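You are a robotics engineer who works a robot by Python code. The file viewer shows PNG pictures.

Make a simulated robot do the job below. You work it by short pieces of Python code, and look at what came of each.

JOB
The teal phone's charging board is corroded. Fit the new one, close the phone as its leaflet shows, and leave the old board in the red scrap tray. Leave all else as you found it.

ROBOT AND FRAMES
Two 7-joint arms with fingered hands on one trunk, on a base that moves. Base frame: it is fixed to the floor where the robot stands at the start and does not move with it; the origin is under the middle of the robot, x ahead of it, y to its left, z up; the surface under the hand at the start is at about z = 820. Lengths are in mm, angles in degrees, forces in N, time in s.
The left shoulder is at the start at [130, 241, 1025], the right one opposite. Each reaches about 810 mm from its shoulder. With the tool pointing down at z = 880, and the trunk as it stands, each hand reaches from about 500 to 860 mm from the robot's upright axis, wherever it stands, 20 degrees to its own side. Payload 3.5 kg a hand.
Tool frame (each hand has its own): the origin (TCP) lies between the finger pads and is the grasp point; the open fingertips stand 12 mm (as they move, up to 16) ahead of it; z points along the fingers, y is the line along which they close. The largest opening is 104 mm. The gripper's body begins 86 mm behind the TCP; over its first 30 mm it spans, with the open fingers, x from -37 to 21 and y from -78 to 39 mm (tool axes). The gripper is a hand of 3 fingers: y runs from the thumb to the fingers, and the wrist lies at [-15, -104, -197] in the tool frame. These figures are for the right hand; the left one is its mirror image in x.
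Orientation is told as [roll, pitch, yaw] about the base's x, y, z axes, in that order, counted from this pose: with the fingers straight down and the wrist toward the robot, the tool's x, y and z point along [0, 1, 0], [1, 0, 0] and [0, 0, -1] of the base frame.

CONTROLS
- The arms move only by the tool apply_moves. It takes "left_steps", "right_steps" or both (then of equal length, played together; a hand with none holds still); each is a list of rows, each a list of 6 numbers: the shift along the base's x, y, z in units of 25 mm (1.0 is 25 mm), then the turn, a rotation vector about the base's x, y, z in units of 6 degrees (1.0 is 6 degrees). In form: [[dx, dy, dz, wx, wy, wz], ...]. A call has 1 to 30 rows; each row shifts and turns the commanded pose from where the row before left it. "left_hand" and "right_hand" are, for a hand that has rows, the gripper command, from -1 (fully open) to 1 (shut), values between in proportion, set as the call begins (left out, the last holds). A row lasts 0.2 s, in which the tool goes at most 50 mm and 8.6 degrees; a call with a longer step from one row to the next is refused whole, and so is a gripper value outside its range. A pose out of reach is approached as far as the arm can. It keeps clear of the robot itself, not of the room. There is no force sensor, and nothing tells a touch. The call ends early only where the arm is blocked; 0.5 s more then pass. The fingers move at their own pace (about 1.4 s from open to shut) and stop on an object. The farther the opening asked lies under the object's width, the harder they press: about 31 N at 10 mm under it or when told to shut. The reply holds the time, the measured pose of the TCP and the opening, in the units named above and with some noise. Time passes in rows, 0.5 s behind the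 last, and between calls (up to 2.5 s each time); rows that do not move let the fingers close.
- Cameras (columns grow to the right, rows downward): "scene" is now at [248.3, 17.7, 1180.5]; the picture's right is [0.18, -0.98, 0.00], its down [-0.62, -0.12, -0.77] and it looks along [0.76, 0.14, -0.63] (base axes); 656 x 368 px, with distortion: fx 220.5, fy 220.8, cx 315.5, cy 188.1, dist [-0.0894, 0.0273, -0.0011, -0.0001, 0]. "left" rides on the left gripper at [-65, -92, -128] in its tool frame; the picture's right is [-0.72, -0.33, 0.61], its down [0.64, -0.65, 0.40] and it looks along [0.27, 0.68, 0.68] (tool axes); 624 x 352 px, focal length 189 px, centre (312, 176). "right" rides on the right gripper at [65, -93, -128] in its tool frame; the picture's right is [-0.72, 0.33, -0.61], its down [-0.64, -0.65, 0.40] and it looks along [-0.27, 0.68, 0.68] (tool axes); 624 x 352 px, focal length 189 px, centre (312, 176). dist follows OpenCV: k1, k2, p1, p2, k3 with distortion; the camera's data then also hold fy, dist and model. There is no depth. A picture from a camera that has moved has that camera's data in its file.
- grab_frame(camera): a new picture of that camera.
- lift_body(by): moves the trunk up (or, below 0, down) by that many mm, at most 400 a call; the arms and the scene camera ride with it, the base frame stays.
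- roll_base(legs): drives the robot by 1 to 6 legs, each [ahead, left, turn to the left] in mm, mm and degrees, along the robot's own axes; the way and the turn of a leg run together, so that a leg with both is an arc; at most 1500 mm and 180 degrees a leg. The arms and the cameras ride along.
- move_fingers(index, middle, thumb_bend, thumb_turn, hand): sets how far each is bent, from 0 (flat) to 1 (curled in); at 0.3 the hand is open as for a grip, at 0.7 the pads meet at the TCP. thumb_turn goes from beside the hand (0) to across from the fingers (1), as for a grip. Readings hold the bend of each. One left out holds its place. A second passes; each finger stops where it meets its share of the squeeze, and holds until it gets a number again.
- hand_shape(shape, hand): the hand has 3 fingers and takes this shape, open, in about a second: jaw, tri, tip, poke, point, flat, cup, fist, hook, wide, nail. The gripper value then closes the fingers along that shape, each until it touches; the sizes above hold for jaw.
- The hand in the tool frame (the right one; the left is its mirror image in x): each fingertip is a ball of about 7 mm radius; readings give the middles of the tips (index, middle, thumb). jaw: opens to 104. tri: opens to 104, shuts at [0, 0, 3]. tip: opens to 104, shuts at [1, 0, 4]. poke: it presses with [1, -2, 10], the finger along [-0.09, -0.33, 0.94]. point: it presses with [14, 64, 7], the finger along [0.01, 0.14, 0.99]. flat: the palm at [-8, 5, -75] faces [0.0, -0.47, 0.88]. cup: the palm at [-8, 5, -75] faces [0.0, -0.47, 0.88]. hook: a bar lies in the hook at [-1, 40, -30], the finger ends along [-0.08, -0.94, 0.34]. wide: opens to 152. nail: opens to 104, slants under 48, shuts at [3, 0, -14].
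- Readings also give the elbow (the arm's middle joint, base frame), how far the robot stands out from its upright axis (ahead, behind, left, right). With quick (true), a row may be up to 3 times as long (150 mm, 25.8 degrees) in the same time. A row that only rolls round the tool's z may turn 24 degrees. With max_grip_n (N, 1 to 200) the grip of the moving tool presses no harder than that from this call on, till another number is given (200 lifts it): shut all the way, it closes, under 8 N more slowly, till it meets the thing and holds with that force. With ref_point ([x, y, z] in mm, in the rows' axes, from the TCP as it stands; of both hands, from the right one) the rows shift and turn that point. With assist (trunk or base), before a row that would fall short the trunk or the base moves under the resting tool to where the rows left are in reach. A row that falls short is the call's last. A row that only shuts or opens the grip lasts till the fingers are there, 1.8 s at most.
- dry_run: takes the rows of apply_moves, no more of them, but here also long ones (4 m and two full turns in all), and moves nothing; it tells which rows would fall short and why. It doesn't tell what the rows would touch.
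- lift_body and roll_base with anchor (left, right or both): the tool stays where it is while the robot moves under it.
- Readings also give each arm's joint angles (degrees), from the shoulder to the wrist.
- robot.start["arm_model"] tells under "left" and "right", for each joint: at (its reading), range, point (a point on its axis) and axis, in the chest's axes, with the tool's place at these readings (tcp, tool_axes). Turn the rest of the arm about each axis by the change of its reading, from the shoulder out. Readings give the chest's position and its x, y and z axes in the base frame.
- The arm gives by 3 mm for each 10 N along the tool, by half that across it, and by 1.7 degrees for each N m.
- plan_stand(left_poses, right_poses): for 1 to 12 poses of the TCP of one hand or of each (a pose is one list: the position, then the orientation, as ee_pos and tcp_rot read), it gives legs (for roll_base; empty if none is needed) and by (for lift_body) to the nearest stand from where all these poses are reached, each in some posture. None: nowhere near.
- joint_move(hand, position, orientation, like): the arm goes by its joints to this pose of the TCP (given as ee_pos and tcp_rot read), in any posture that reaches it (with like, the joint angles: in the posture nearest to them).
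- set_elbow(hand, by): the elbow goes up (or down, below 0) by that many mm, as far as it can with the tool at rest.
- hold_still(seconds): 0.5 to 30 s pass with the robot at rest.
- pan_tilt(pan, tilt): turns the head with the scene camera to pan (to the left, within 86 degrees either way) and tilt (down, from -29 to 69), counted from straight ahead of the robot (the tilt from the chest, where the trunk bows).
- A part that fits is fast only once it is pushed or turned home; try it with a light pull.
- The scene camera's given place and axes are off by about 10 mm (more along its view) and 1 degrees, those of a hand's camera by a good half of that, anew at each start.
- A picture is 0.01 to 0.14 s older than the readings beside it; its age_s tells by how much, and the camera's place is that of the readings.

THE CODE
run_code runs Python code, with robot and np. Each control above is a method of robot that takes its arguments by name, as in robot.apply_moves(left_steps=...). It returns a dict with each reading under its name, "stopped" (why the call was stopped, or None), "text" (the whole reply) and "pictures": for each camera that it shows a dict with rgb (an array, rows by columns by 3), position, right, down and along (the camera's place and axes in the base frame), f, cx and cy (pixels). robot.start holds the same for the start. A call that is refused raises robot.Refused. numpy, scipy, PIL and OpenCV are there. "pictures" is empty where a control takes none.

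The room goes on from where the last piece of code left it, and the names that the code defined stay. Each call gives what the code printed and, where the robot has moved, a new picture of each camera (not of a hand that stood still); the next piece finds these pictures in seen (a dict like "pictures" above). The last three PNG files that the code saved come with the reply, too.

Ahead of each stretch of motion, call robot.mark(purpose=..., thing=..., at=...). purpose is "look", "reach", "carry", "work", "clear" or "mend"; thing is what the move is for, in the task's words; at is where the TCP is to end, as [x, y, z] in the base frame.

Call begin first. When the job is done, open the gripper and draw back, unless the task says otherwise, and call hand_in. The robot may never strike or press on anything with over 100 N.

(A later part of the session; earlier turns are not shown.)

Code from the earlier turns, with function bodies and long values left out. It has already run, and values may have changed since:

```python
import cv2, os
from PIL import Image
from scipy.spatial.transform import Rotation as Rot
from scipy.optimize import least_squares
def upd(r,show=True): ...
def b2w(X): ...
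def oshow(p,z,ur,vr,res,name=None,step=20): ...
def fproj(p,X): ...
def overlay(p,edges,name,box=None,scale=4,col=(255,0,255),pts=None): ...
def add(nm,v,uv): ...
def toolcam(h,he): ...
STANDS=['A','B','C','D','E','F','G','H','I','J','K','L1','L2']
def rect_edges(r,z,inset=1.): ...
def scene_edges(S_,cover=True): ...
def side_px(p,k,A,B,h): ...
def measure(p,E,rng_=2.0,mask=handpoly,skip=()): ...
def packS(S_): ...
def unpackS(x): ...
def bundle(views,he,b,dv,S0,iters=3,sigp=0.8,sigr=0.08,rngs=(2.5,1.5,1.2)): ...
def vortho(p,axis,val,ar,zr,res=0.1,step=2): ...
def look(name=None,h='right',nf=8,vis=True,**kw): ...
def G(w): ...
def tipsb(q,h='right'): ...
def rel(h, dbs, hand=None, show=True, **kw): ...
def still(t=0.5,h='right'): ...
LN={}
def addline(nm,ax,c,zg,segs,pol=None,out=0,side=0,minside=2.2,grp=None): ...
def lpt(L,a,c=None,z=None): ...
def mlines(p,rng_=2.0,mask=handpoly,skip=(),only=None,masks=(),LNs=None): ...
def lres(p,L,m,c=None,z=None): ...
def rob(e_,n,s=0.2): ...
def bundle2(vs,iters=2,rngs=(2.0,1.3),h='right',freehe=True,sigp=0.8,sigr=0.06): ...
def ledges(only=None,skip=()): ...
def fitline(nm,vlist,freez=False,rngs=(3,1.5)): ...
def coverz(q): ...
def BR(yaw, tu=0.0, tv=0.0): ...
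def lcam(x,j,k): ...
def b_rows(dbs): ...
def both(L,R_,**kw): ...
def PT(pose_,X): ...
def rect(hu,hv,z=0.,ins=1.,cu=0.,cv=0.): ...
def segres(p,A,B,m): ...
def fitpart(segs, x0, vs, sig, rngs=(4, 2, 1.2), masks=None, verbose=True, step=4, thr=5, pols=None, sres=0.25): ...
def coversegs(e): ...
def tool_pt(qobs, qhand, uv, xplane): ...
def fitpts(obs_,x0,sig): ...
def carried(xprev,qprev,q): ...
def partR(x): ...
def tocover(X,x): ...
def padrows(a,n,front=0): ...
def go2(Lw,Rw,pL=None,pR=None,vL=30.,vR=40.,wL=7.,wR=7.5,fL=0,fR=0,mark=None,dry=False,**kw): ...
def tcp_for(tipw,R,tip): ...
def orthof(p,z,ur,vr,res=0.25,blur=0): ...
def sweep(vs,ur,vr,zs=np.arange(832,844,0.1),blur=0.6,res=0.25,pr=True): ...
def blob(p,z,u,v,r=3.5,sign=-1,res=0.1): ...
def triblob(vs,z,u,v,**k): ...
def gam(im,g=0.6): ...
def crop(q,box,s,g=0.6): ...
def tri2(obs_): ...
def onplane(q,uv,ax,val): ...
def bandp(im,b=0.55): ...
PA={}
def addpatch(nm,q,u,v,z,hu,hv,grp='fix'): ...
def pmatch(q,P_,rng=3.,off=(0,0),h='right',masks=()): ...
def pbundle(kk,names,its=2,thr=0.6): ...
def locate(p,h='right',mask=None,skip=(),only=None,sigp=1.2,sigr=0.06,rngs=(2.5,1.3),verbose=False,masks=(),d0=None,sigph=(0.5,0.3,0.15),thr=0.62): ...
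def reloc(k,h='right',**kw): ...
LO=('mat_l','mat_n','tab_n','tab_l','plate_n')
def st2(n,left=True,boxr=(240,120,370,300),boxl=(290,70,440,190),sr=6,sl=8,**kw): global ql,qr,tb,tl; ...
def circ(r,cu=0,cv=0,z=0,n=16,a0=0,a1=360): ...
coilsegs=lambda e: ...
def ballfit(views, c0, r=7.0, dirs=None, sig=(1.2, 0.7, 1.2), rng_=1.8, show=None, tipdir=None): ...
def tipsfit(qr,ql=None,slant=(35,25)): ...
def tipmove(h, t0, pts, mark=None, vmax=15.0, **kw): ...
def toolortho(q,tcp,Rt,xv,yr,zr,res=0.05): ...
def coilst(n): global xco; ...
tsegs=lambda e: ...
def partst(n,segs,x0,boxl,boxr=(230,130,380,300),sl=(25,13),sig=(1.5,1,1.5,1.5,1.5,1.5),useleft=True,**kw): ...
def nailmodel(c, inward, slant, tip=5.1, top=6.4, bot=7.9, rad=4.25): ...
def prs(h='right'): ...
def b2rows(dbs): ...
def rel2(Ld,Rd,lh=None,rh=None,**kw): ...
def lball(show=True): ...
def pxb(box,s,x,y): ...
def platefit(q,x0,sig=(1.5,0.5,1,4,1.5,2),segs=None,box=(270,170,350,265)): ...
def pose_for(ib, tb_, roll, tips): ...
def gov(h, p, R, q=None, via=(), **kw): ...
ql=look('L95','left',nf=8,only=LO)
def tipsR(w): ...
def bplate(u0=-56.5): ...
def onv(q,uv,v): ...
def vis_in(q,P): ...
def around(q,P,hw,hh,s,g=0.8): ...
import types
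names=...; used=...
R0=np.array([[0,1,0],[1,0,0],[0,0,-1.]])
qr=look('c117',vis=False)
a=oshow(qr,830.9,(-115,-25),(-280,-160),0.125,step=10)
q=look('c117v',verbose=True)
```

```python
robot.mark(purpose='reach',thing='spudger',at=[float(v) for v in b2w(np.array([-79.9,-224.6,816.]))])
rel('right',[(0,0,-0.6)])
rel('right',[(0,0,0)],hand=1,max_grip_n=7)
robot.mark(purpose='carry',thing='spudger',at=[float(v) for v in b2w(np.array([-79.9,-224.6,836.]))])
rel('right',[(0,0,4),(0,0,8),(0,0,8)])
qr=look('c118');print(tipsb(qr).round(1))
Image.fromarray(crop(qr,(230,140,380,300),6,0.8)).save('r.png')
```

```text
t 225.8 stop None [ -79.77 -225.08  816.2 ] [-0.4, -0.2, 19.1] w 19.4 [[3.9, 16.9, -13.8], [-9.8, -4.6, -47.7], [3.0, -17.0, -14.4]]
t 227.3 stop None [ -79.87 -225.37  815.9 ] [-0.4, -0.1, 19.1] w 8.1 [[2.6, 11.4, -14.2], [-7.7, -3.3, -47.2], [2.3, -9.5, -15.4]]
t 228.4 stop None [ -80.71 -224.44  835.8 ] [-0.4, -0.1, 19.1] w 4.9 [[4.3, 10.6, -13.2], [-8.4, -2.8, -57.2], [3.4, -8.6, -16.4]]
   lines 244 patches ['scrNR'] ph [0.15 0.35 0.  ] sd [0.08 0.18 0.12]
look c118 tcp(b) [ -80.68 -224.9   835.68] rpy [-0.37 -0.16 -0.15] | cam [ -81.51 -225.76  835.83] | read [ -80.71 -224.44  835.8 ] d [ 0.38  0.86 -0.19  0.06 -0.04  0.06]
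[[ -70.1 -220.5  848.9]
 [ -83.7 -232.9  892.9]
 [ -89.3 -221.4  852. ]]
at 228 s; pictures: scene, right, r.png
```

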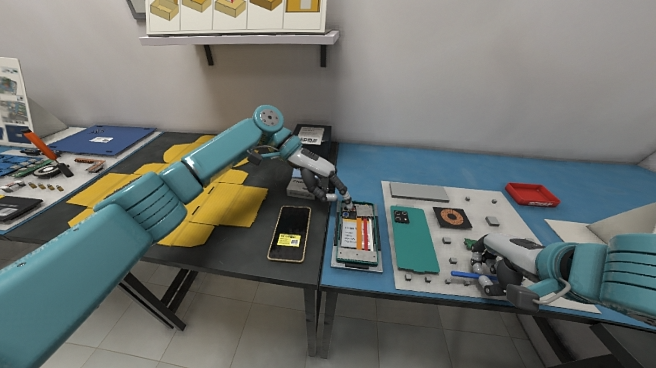

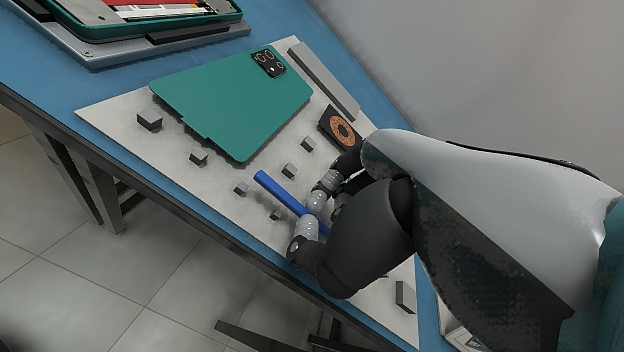

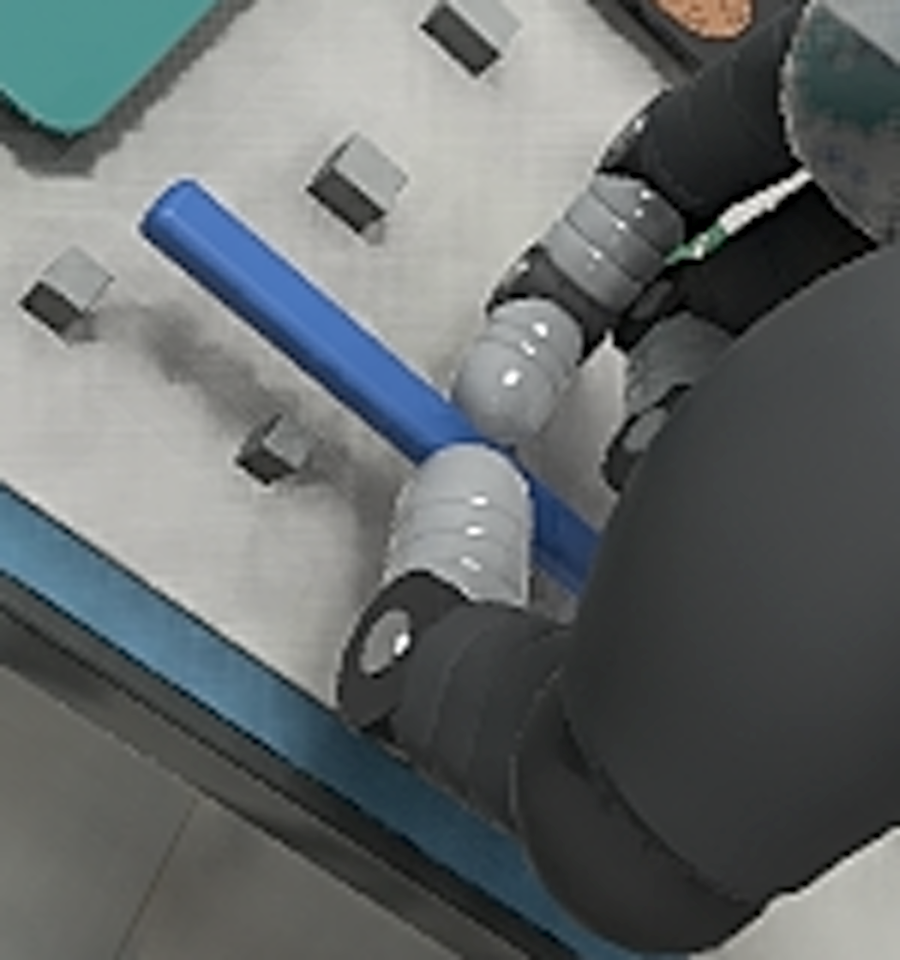

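```python
gov('right',b2w(np.array([-22,20,843.])),BR(0),via=[(b2w(np.array([-72,-190,852.])),BR(0)),(b2w(np.array([-27,-10,852.])),BR(0))],vmax=25.,mark=('carry','spudger'))
st2(119,boxr=(180,90,400,310),sr=4,boxl=(290,60,470,200),sl=6)
```

```text
t 231.2 [-22.79  20.88 840.8 ] [0.0, -0.1, 18.9] w 4.2 [[2.5, 9.5, -14.4], [-8.0, -2.1, -57.5], [3.0, -9.4, -14.9]] [0.75, 1.0, 0.5, 1.0]
   lines 85 patches ['lab', 'lab2', 'scrNL', 'scrNR', 'tph_fr', 'tph_fl', 'tph_nr'] ph [0.15 0.35 0.  ] sd [0.12 0.11 0.11]
look c119 tcp(b) [-23.4   20.14 842.55] rpy [-0.06 -0.06 -0.3 ] | cam [-22.68  22.19 842.61] | read [-22.79  20.88 840.8 ] d [-0.02 -2.03 -0.1  -0.05 -0.01 -0.02]
R tips [[-13.9, 22.6, 857.0], [-32.8, 23.2, 857.4]] w 4.2 [0.75, 1.0, 0.5, 1.0]
   lines 76 patches ['lab', 'lab2', 'scrNL', 'tph_fr', 'tph_nr', 'bLi', 'bmod'] ph [ 0.08  0.37 -0.  ] sd [0.16 0.13 0.15]
look L119 tcp(b) [ 68.19  74.95 842.19] rpy [-14.94 -11.89 -90.02] | cam [ 68.16  74.6  841.39] | read [ 69.45  75.74 841.4 ] d [-0.28  0.16  0.85  0.06 -0.05  0.05]
L tip [ 54.6  15.3 858.2] [-14.0, 61.7, 0.3]
at 231 s; pictures: scene, right, r.png, l.png
```

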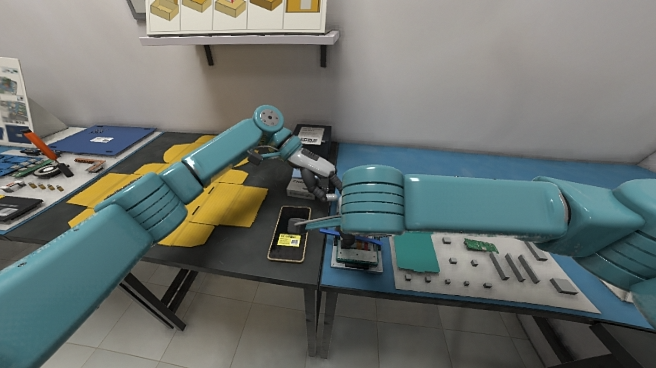

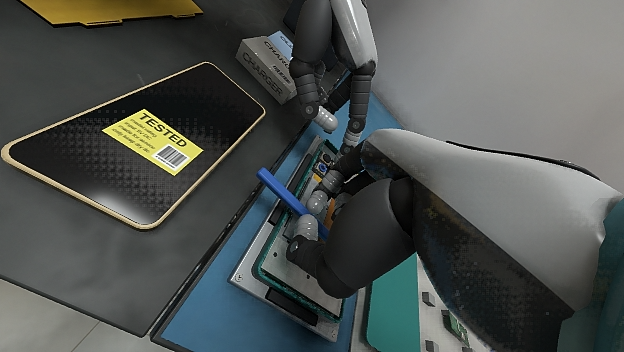

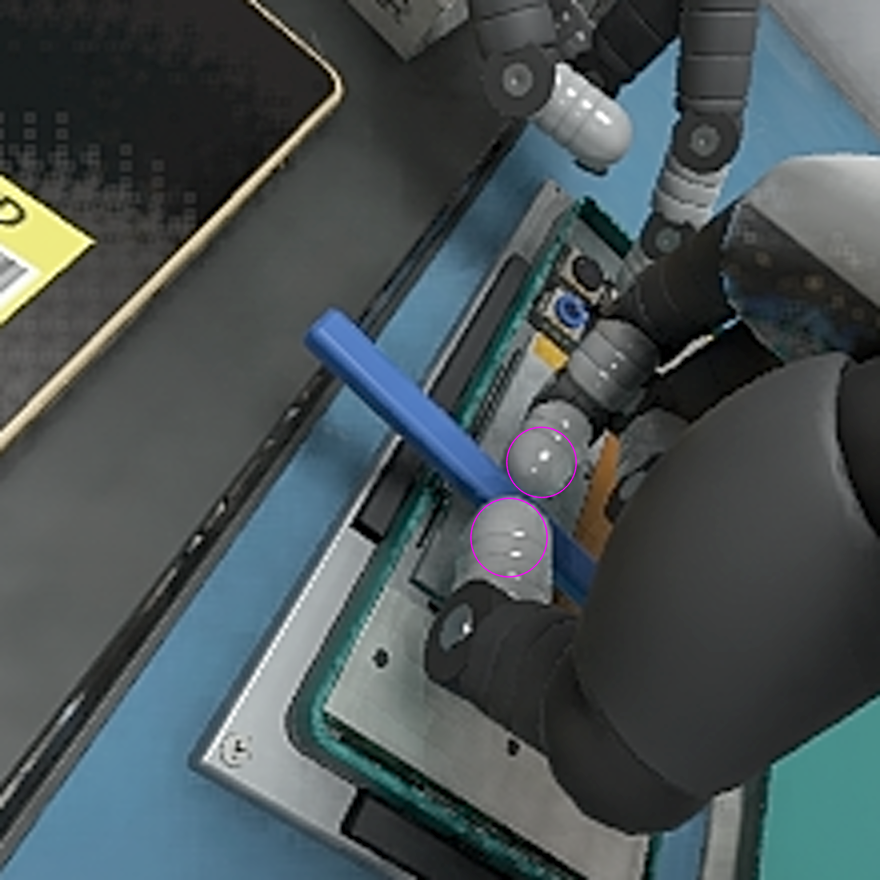

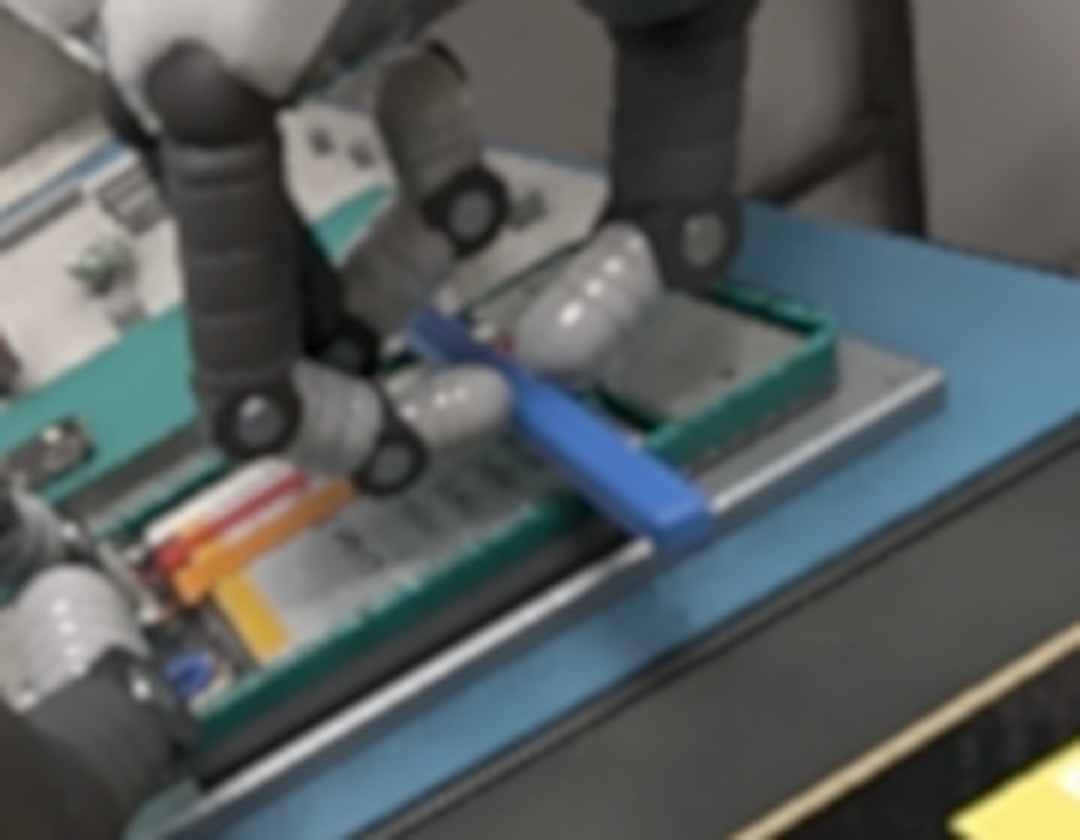

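```python
def spmodel(L=127.3,Lw=25.,w=7.,h=7.,rr=1.4,t0=0.4):
    # spudger frame: origin = middle of the tip's lower edge, +x toward the butt, z up
    bar=[]
    for xx_ in (Lw,L):
        for sy in (-1,1):
            for sz in (-1,1):
                for a_ in np.radians([0,30,60,90]):
                    bar.append((xx_,sy*(w/2-rr+rr*np.cos(a_)),h/2+sz*(h/2-rr+rr*np.sin(a_))))
    wed=[(0,sy*w/2,z_) for sy in (-1,1) for z_ in (0,t0)]+[(Lw,sy*w/2,z_) for sy in (-1,1) for z_ in (0,h)]
    return [np.array(bar),np.array(wed)]
SPM=spmodel()
def spR(xs): return Rot.from_euler('ZYX',[xs[3],-xs[4],xs[5]],degrees=True).as_matrix()  # yaw of butt direction, inclination (butt up), roll
def rendmask(q,polys,box,ss=4,blur=0.6):
    W_,H_=box[2]-box[0],box[3]-box[1];im=np.zeros((H_*ss,W_*ss),np.uint8)
    for P_ in polys:
        uv=(fproj(q,b2w(P_))-np.array(box[:2])+0.5)*ss-0.5
        hull=cv2.convexHull(np.round(uv*64).astype(np.int32));cv2.fillConvexPoly(im,hull,255,cv2.LINE_AA,6)
    m=cv2.resize(im.astype(np.float32)/255,(W_,H_),interpolation=cv2.INTER_AREA)
    return cv2.GaussianBlur(m,(0,0),blur)
def blueness(q):
    a=np.asarray(q['rgb'],np.float32);return (a[...,2]-a[...,1])/(a[...,2]+a[...,1]+20)
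def spedges(xs,xr=(0,127.3)):
    R=spR(xs);o=np.array(xs[:3]);E=[]
    for A,B in [((0,-3.5,0.2),(0,3.5,0.2))]+[((0,sy,0.4),(25,sy,7)) for sy in (-3.5,3.5)]+[((0,sy,0),(25,sy,0)) for sy in (-3.5,3.5)]+[((25,-3.5,7),(25,3.5,7))]+[((25,sy,z_),(127.3,sy,z_)) for sy in (-3.1,3.1) for z_ in (0.4,6.6)]+[((127.3,-3.1,z_),(127.3,3.1,z_)) for z_ in (0.4,6.6)]:
        E.append((b2w(o+R@np.array(A)),b2w(o+R@np.array(B))))
    return E
xs=np.array([-23.3,-55,850.5,90,0,0])
Image.fromarray(gam(overlay(qr,spedges(xs),None,(230,140,380,290),6),0.8)).save('r.png')
Image.fromarray(gam(overlay(ql,spedges(xs),None,(330,90,430,170),10),0.8)).save('l.png')
Image.fromarray(np.hstack([cv2.resize(np.clip(blueness(q_)*600+60,0,255).astype(np.uint8)[60:260,220:460],None,fx=2.5,fy=2.5) for q_ in (qr,ql)])).save('a.png')
```

```text
at 231 s; pictures: r.png, l.png, a.png
```

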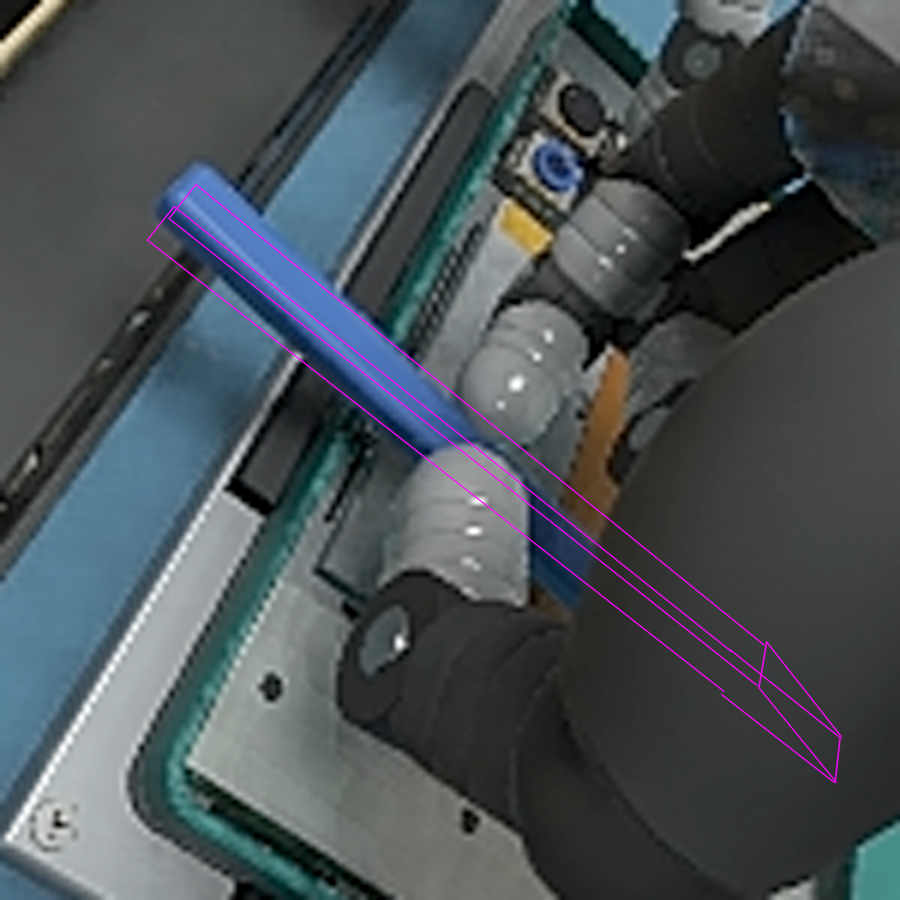

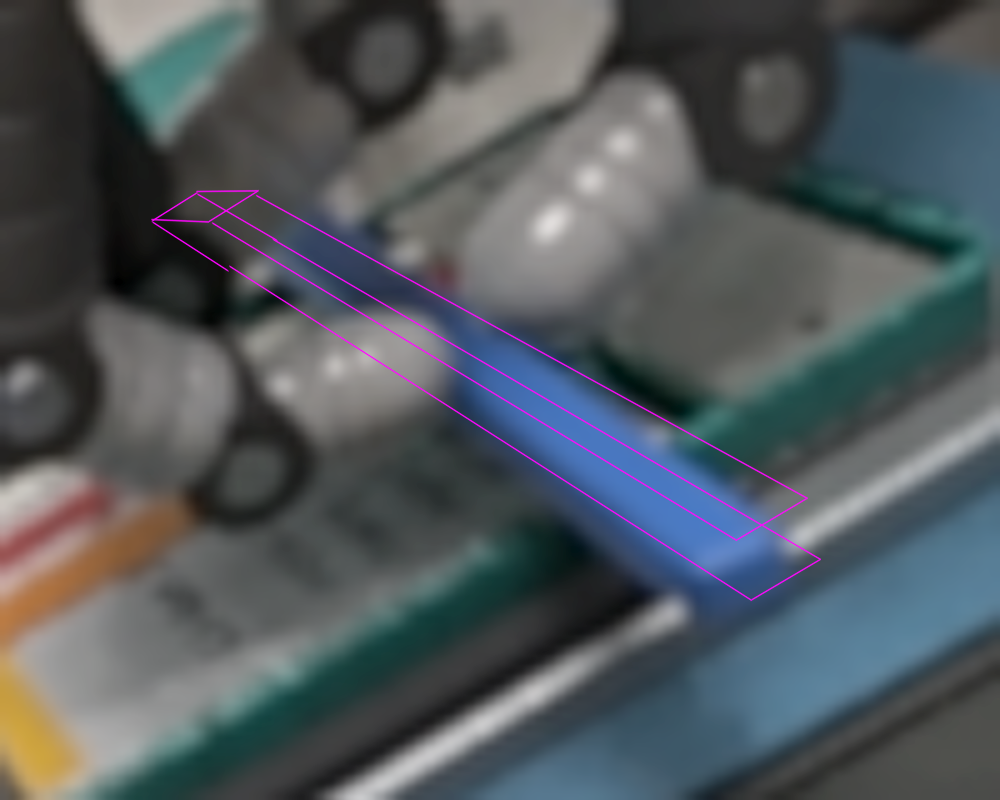

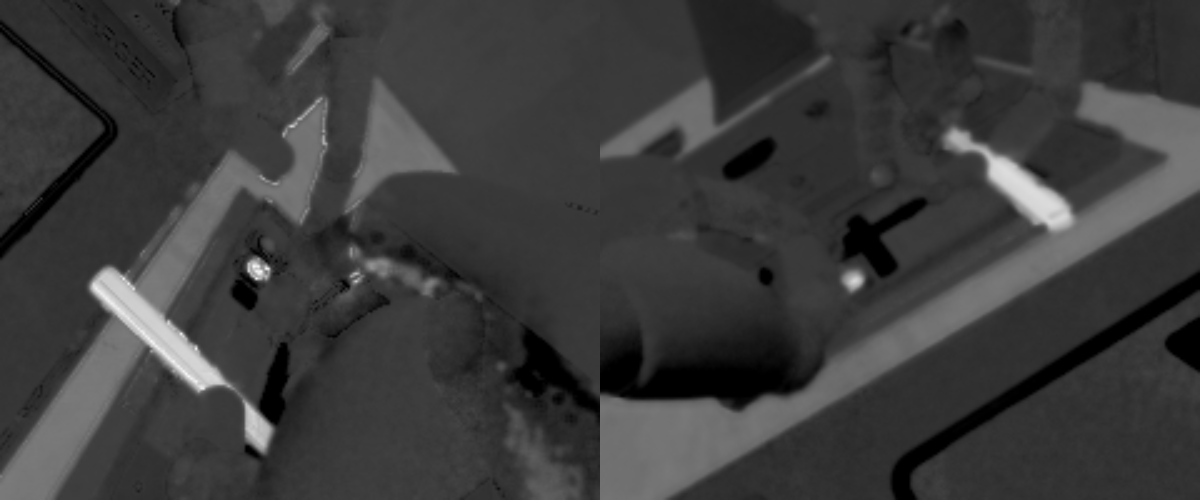

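```python
robot.mark(purpose='carry',thing='spudger',at=[float(v) for v in b2w(np.array([-23,20.5,833.2]))])
rel('right',[(0,0.2,-4),(0,0.1,-3.5),(0,0,-1.8)])
robot.mark(purpose='clear',thing='spudger',at=[float(v) for v in b2w(np.array([-23,20.5,833.2]))])
rel('right',[(0,0,0)],hand=G(20))
st2(120,boxr=(230,140,380,290),sr=6,boxl=(330,90,430,170),sl=10)
```

```text
t 232.1 stop None [-21.28  20.35 832.7 ] [0.2, -0.1, 19.0] w 4.5 [[2.5, 9.5, -14.4], [-8.0, -2.1, -57.5], [3.0, -9.4, -14.9]]
t 233.5 stop None [-19.55  19.54 832.9 ] [0.1, 0.0, 19.0] w 20.2 [[1.8, 16.9, -13.5], [-8.8, -4.0, -48.4], [2.6, -17.8, -15.2]]
   lines 80 patches ['lab', 'lab2', 'scrNL', 'tph_fr', 'tph_fl', 'tph_nr'] ph [0.15 0.35 0.  ] sd [0.11 0.09 0.1 ]
look c120 tcp(b) [-21.66  19.43 832.77] rpy [ 0.02 -0.04 -0.28] | cam [-21.8   19.86 834.24] | read [-19.55  19.54 832.9 ] d [ 0.15 -0.39 -1.56 -0.01 -0.05  0.03]
R tips [[-4.8, 21.1, 846.3], [-39.5, 22.1, 848.0]] w 20.2 [0.72, 0.94, 0.5, 1.0]
   lines 73 patches ['lab', 'lab2', 'scrNL', 'tph_fr', 'tph_nr', 'byel'] ph [-0.17  0.55 -0.06] sd [0.16 0.12 0.15]
look L120 tcp(b) [ 68.21  74.96 842.29] rpy [-14.93 -11.89 -89.98] | cam [ 68.18  74.57 841.43] | read [ 69.45  75.74 841.5 ] d [-0.33  0.11  0.96  0.09 -0.05  0.08]
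L tip [ 54.6  15.3 858.2] [-14.0, 61.7, 0.3]
at 234 s; pictures: scene, right, r.png, l.png
```

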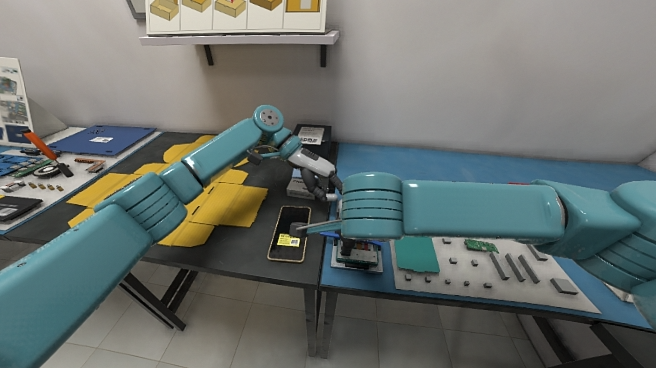

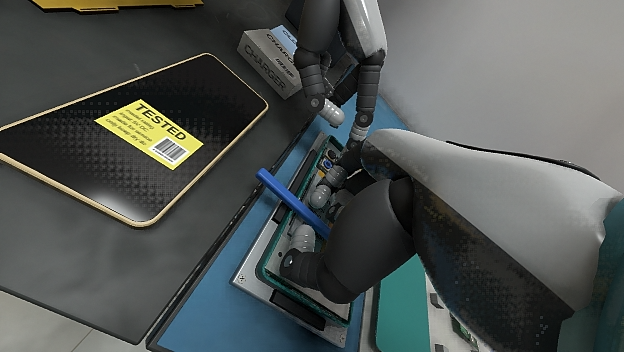

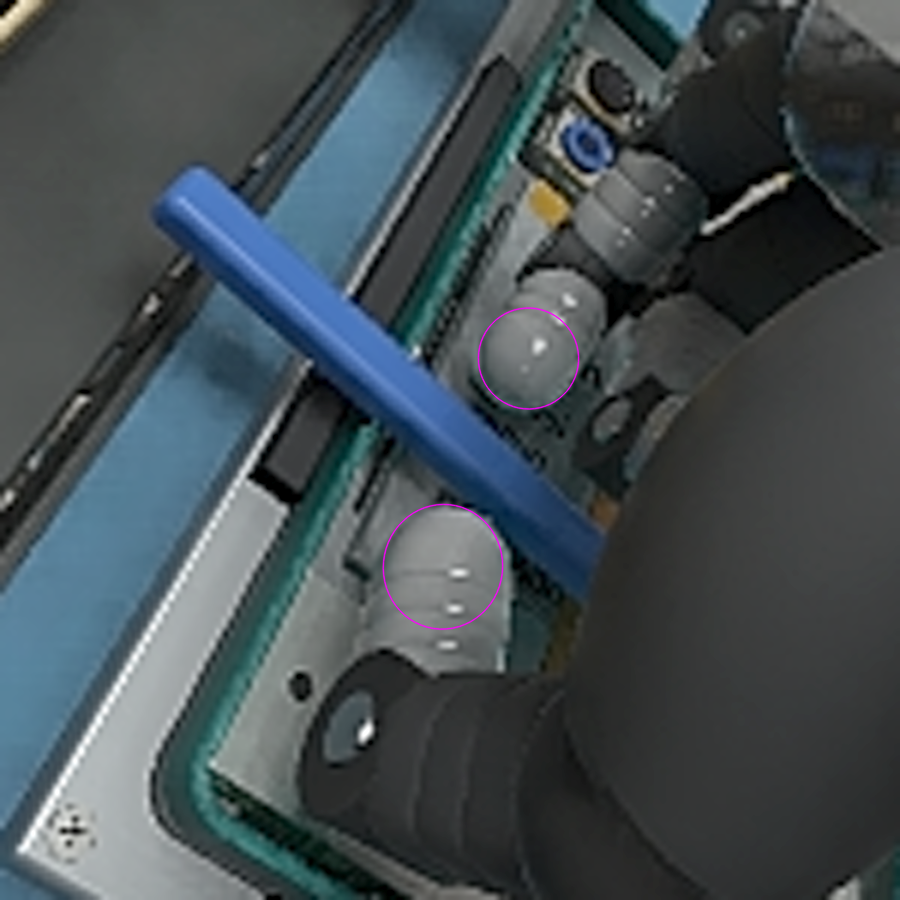

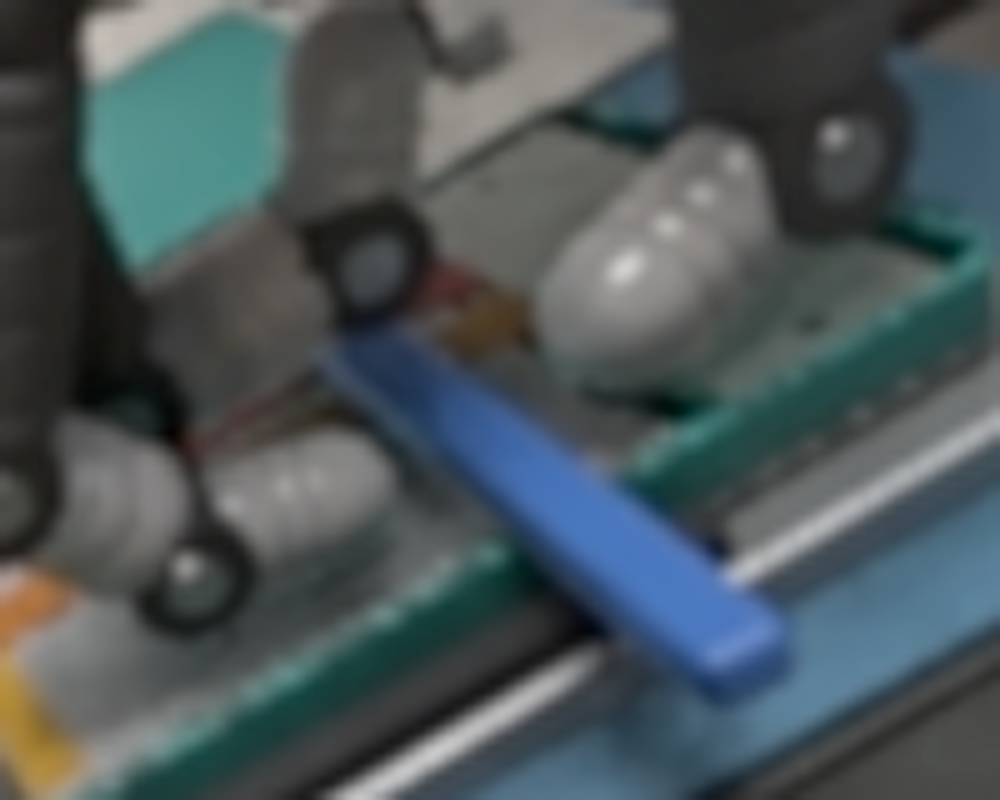

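```python
def spfit(xs0,views,sig,xr=None,model=None,verbose=True,lo=0.14,hi=0.24,band=3):
    # silhouette fit on the blue mask; xr: per view range along the spudger (mm from the tip) that is in plain sight
    model=model or SPM;xs0=np.array(xs0,float);sig=np.array(sig,float);xs=xs0.copy()
    for it in range(3):
        D=[]
        for q,rg_ in zip(views,xr):
            R=spR(xs);polys=[P_@R.T+xs[:3] for P_ in model]
            uv=fproj(q,b2w(np.vstack(polys)));box=[int(max(0,uv[:,0].min()-8)),int(max(0,uv[:,1].min()-8)),int(min(624,uv[:,0].max()+9)),int(min(352,uv[:,1].max()+9))]
            roi=np.zeros((box[3]-box[1],box[2]-box[0]),bool)
            for a_,b_ in (rg_ if isinstance(rg_[0],(tuple,list)) else [rg_]):
                C=np.array([(xx_,yy_,zz_) for xx_ in (a_,b_) for yy_ in (-3.5-band,3.5+band) for zz_ in (-1,8)])@R.T+xs[:3]
                roi|=rendmask(q,[C],box,2,0.01)>0.5
            a=np.asarray(q['rgb'],np.float32)[box[1]:box[3],box[0]:box[2]];bl=(a[...,2]-a[...,1])/(a[...,2]+a[...,1]+20)
            m0=rendmask(q,polys,box)
            ins=cv2.erode((m0>0.9).astype(np.uint8),np.ones((2,2),np.uint8))>0;outs=cv2.dilate((m0>0.1).astype(np.uint8),np.ones((3,3),np.uint8))==0
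            def fill(msk):
                w_=cv2.GaussianBlur(msk.astype(np.float32),(0,0),1.8)+1e-6;return cv2.GaussianBlur(a*msk[...,None],(0,0),1.8)/w_[...,None]
            if it==0: soft=np.clip((bl-lo)/(hi-lo),0,1);wt=roi*1.0
            else:
                Fg=fill(ins&(bl>hi*0.9));Bg=fill(outs&(bl<hi*0.8))
                def ch(z_): return np.stack([z_[...,2]-z_[...,1],z_[...,2]-z_[...,0],0.15*z_.sum(-1)/3],-1)
                d_=ch(Fg)-ch(Bg);soft=np.clip(((ch(a)-ch(Bg))*d_).sum(-1)/((d_*d_).sum(-1)+1e-3),-0.2,1.2);wt=roi*((m0>0.02)&(m0<0.98))*np.clip(np.linalg.norm(d_,axis=-1)/35,0,1)
            D.append((q,box,soft,wt,0.6 if q.get('h')=='right' else 1.0))
        def f(xs):
            R=spR(xs);polys=[P_@R.T+xs[:3] for P_ in model];o=[(xs-xs0)/sig]
            for q,box,soft,wt,bl_ in D:
                e=((rendmask(q,polys,box,4,bl_+(0.5 if it==0 else 0))-soft)*wt)[wt>0]/0.25;o.append(np.sign(e)*np.sqrt(np.log1p(e*e)))
            return np.concatenate(o)
        def jac(xs):
            J=[]
            for i,h_ in enumerate((0.25,0.25,0.25,0.2,0.2,3.)):
                h_=min(h_,sig[i]);d=np.zeros(6);d[i]=h_;J.append((f(xs+d)-f(xs-d))/(2*h_))
            return np.array(J).T
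        sol=least_squares(f,xs,jac,max_nfev=12);xs=sol.x
    sd=np.sqrt(np.diag(np.linalg.inv(sol.jac.T@sol.jac)))
    if verbose: print('spudger',xs.round(2),'sd',sd.round(2),'butt',(xs[:3]+spR(xs)@[127.3,0,3.5]).round(1))
    return xs
xs=spfit([-26,-56,840.8,87,0,0],[qr,ql],(3,3,0.05,3,0.05,0.2),[(65,135),(70,135)])
Image.fromarray(gam(overlay(qr,spedges(xs),None,(230,140,380,290),6),0.8)).save('r.png')
Image.fromarray(gam(overlay(ql,spedges(xs),None,(330,90,430,170),10),0.8)).save('l.png')
```

```text
spudger [-28.27 -53.87 840.89  85.82   0.16   0.  ] sd [0.16 0.1  0.04 0.1  0.03 0.2 ] butt [-19.   73.1 844.8]
at 234 s; pictures: r.png, l.png
```

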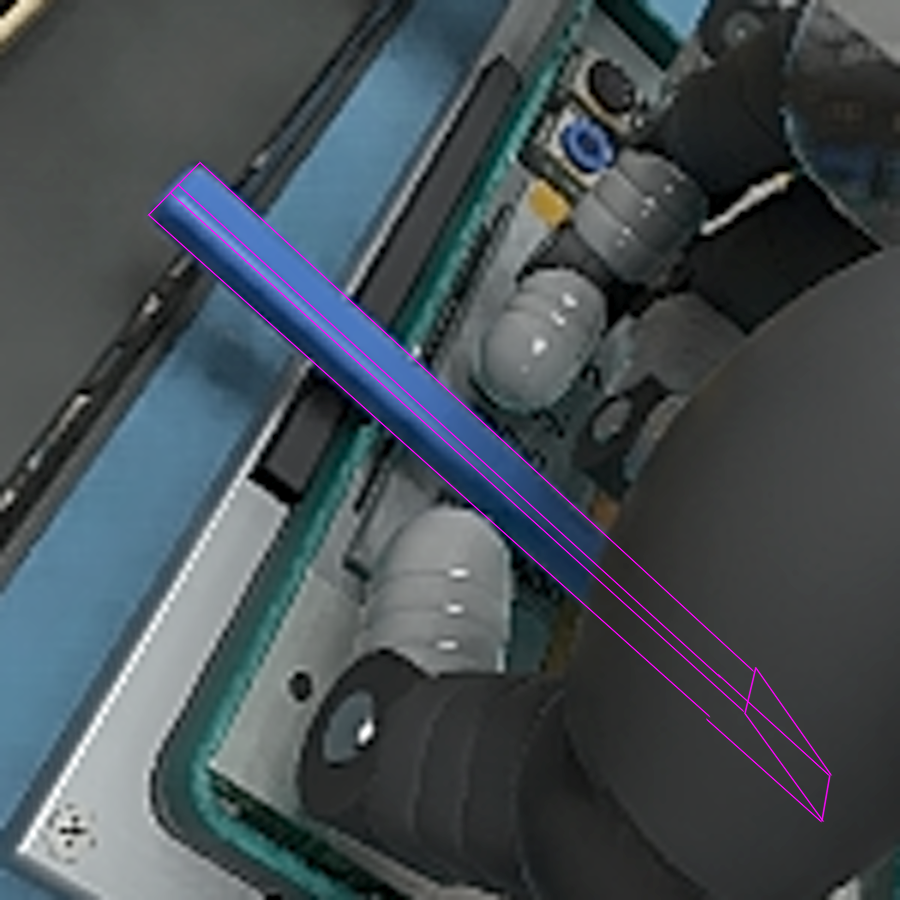

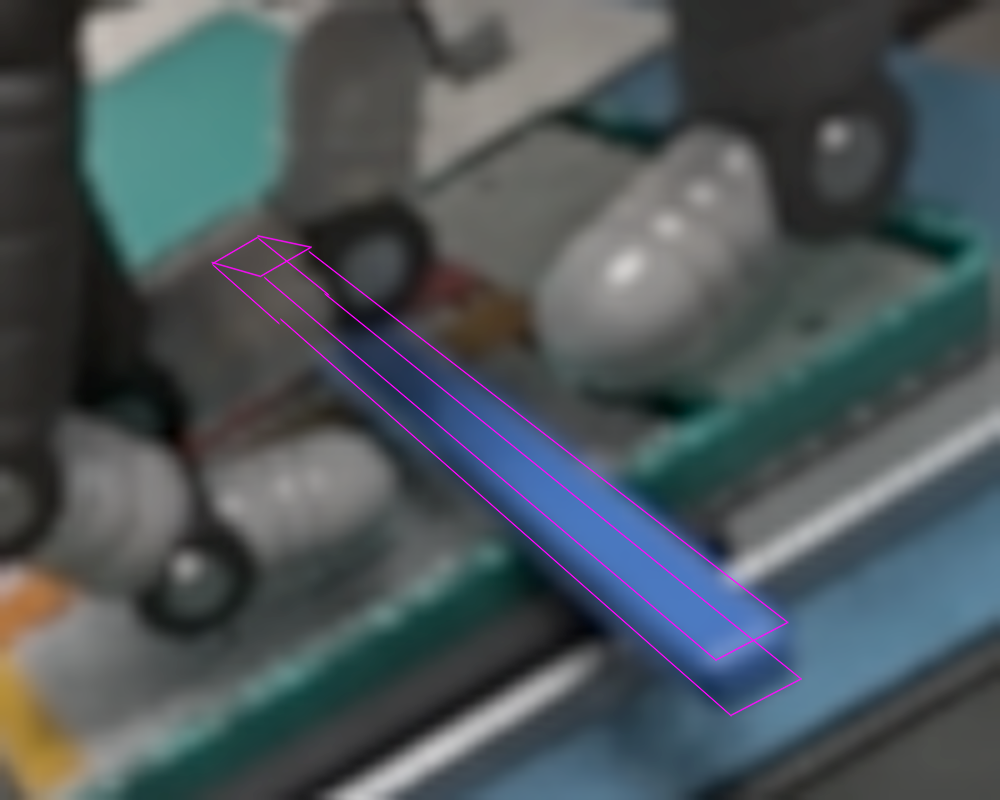

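```python
XS_RIM=xs.copy()
g=xs[:3]+spR(xs)@[107,0,3.5];print(g)
Lw=[(b2w(np.array([60,90,875.])),BR(-80,-8,-6)),(b2w(np.array([g[0],g[1]+3,880.])),BR(-4.2))]
Rw=[(b2w(np.array([-21,19,858.])),BR(0)),(b2w(np.array([-50,-150,872.])),BR(0))]
r=go2(Lw,Rw,vL=25,vR=35,fL=1,mark=('reach','spudger','left'))
r=upd(robot.hand_shape(shape='jaw',hand='left'),False);prs('left')
ql=look('L121','left',nf=12,only=LO)
Image.fromarray(gam(overlay(ql,spedges(xs),None,(200,40,520,300),3),0.8)).save('l.png')
```

```text
[-20.47  52.83 844.69]
t 237.2 stopped None
  left [612.3, 216.5, 877.7] [0.1, 0.0, 15.2] w 96.0 point q [105.5, 22.4, -78.7, 117.9, 55.5, -100.4, 86.7]
  right [649.8, 10.5, 871.0] [0.2, -0.1, 19.5] w 20.3 nail q [111.5, 52.7, -85.2, 135.1, 60.7, -87.2, 79.9]
t 238.1 [-20.39  55.95 877.7 ] [0.1, 0.0, 15.1] w 93.9 [[-6.4, 55.0, 4.1], [11.7, 49.2, 4.7], [-1.8, -51.5, 3.8]] [0.32, 0.38, 0.33, 0.97]
   lines 139 patches ['scrNL', 'scrNR', 'blue', 'pcb', 'bLi', 'bmod'] ph [ 0.27  0.16 -0.01] sd [0.18 0.21 0.17]
look L121 tcp(b) [-21.82  55.88 879.3 ] rpy [ 0.04  0.04 -4.12] | cam [-21.93  55.43 878.76] | read [-20.39  55.95 877.7 ] d [-0.06  0.44  0.52 -0.   -0.01  0.01]
at 238 s; pictures: scene, right, left, l.png
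```

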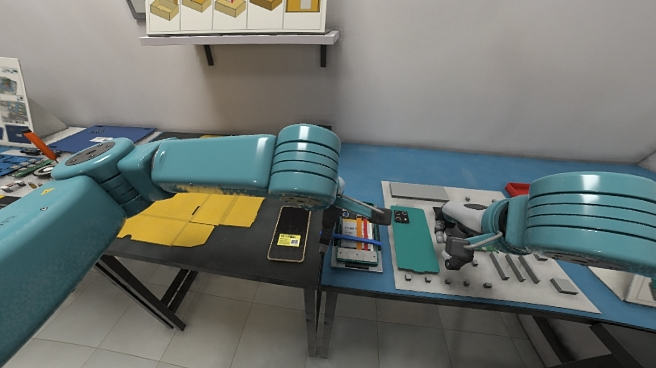

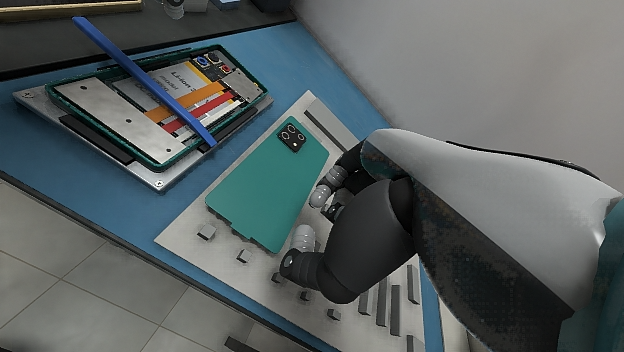

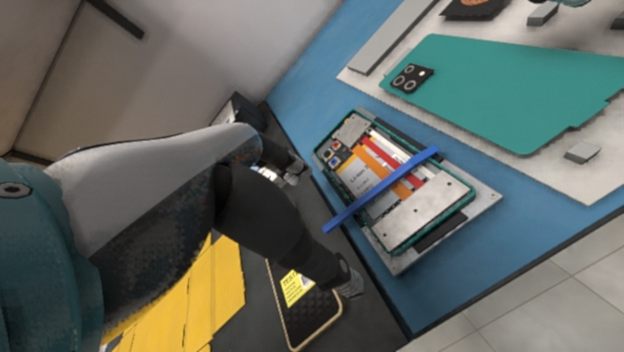

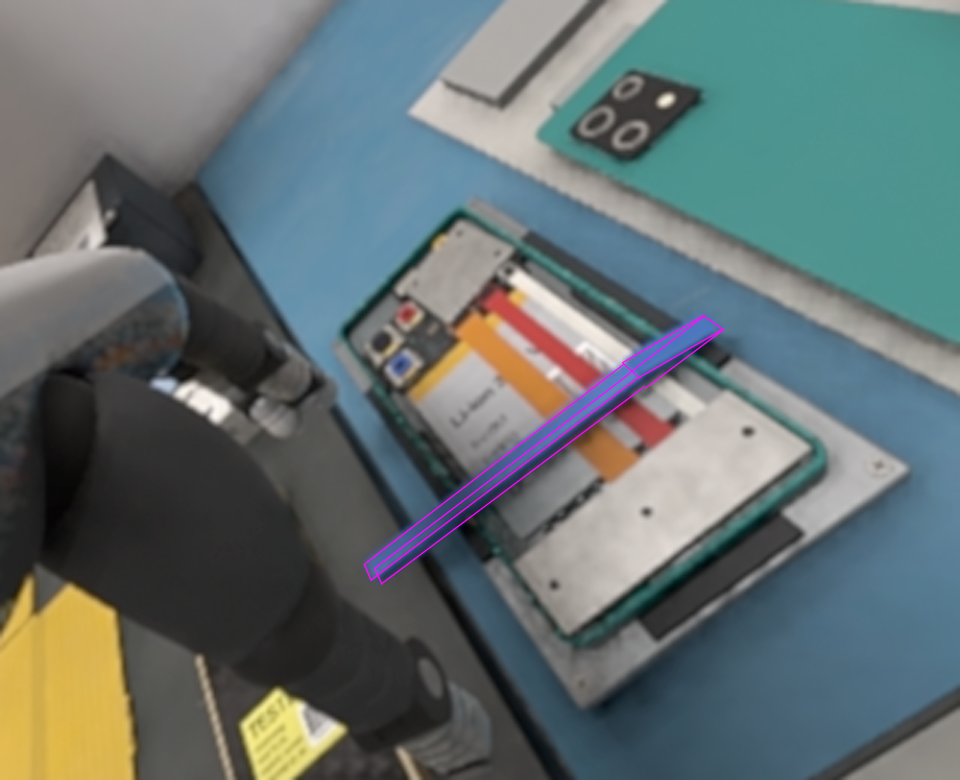

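```python
qr=look('c121')
xs=spfit(xs,[qr,ql],(3,3,0.05,3,0.05,0.2),[(-6,135),(-6,135)])
Image.fromarray(gam(overlay(qr,spedges(xs),None,(60,5,230,165),6),0.8)).save('r.png')
Image.fromarray(crop(qr,(150,100,230,160),14,0.8)).save('a.png')
Image.fromarray(gam(overlay(ql,spedges(xs),None,(315,135,450,245),8),0.8)).save('l.png')
```

```text
lines 238 patches ['scrNL', 'scrNR', 'blue', 'red', 'dark', 'pcb', 'bLi', 'bmod', 'byel'] ph [0.46 0.4  0.03] sd [0.11 0.11 0.12]
look c121 tcp(b) [ -53.02 -150.46  872.01] rpy [ 0.14 -0.03  0.15] | cam [ -52.79 -150.87  871.58] | read [ -52.75 -150.74  871.  ] d [-0.38  0.27  0.41  0.04 -0.02 -0.03]
spudger [-27.27 -54.32 840.84  85.9    0.01  -0.13] sd [0.05 0.09 0.05 0.04 0.04 0.2 ] butt [-18.2  72.7 844.4]
at 238 s; pictures: r.png, a.png, l.png
```

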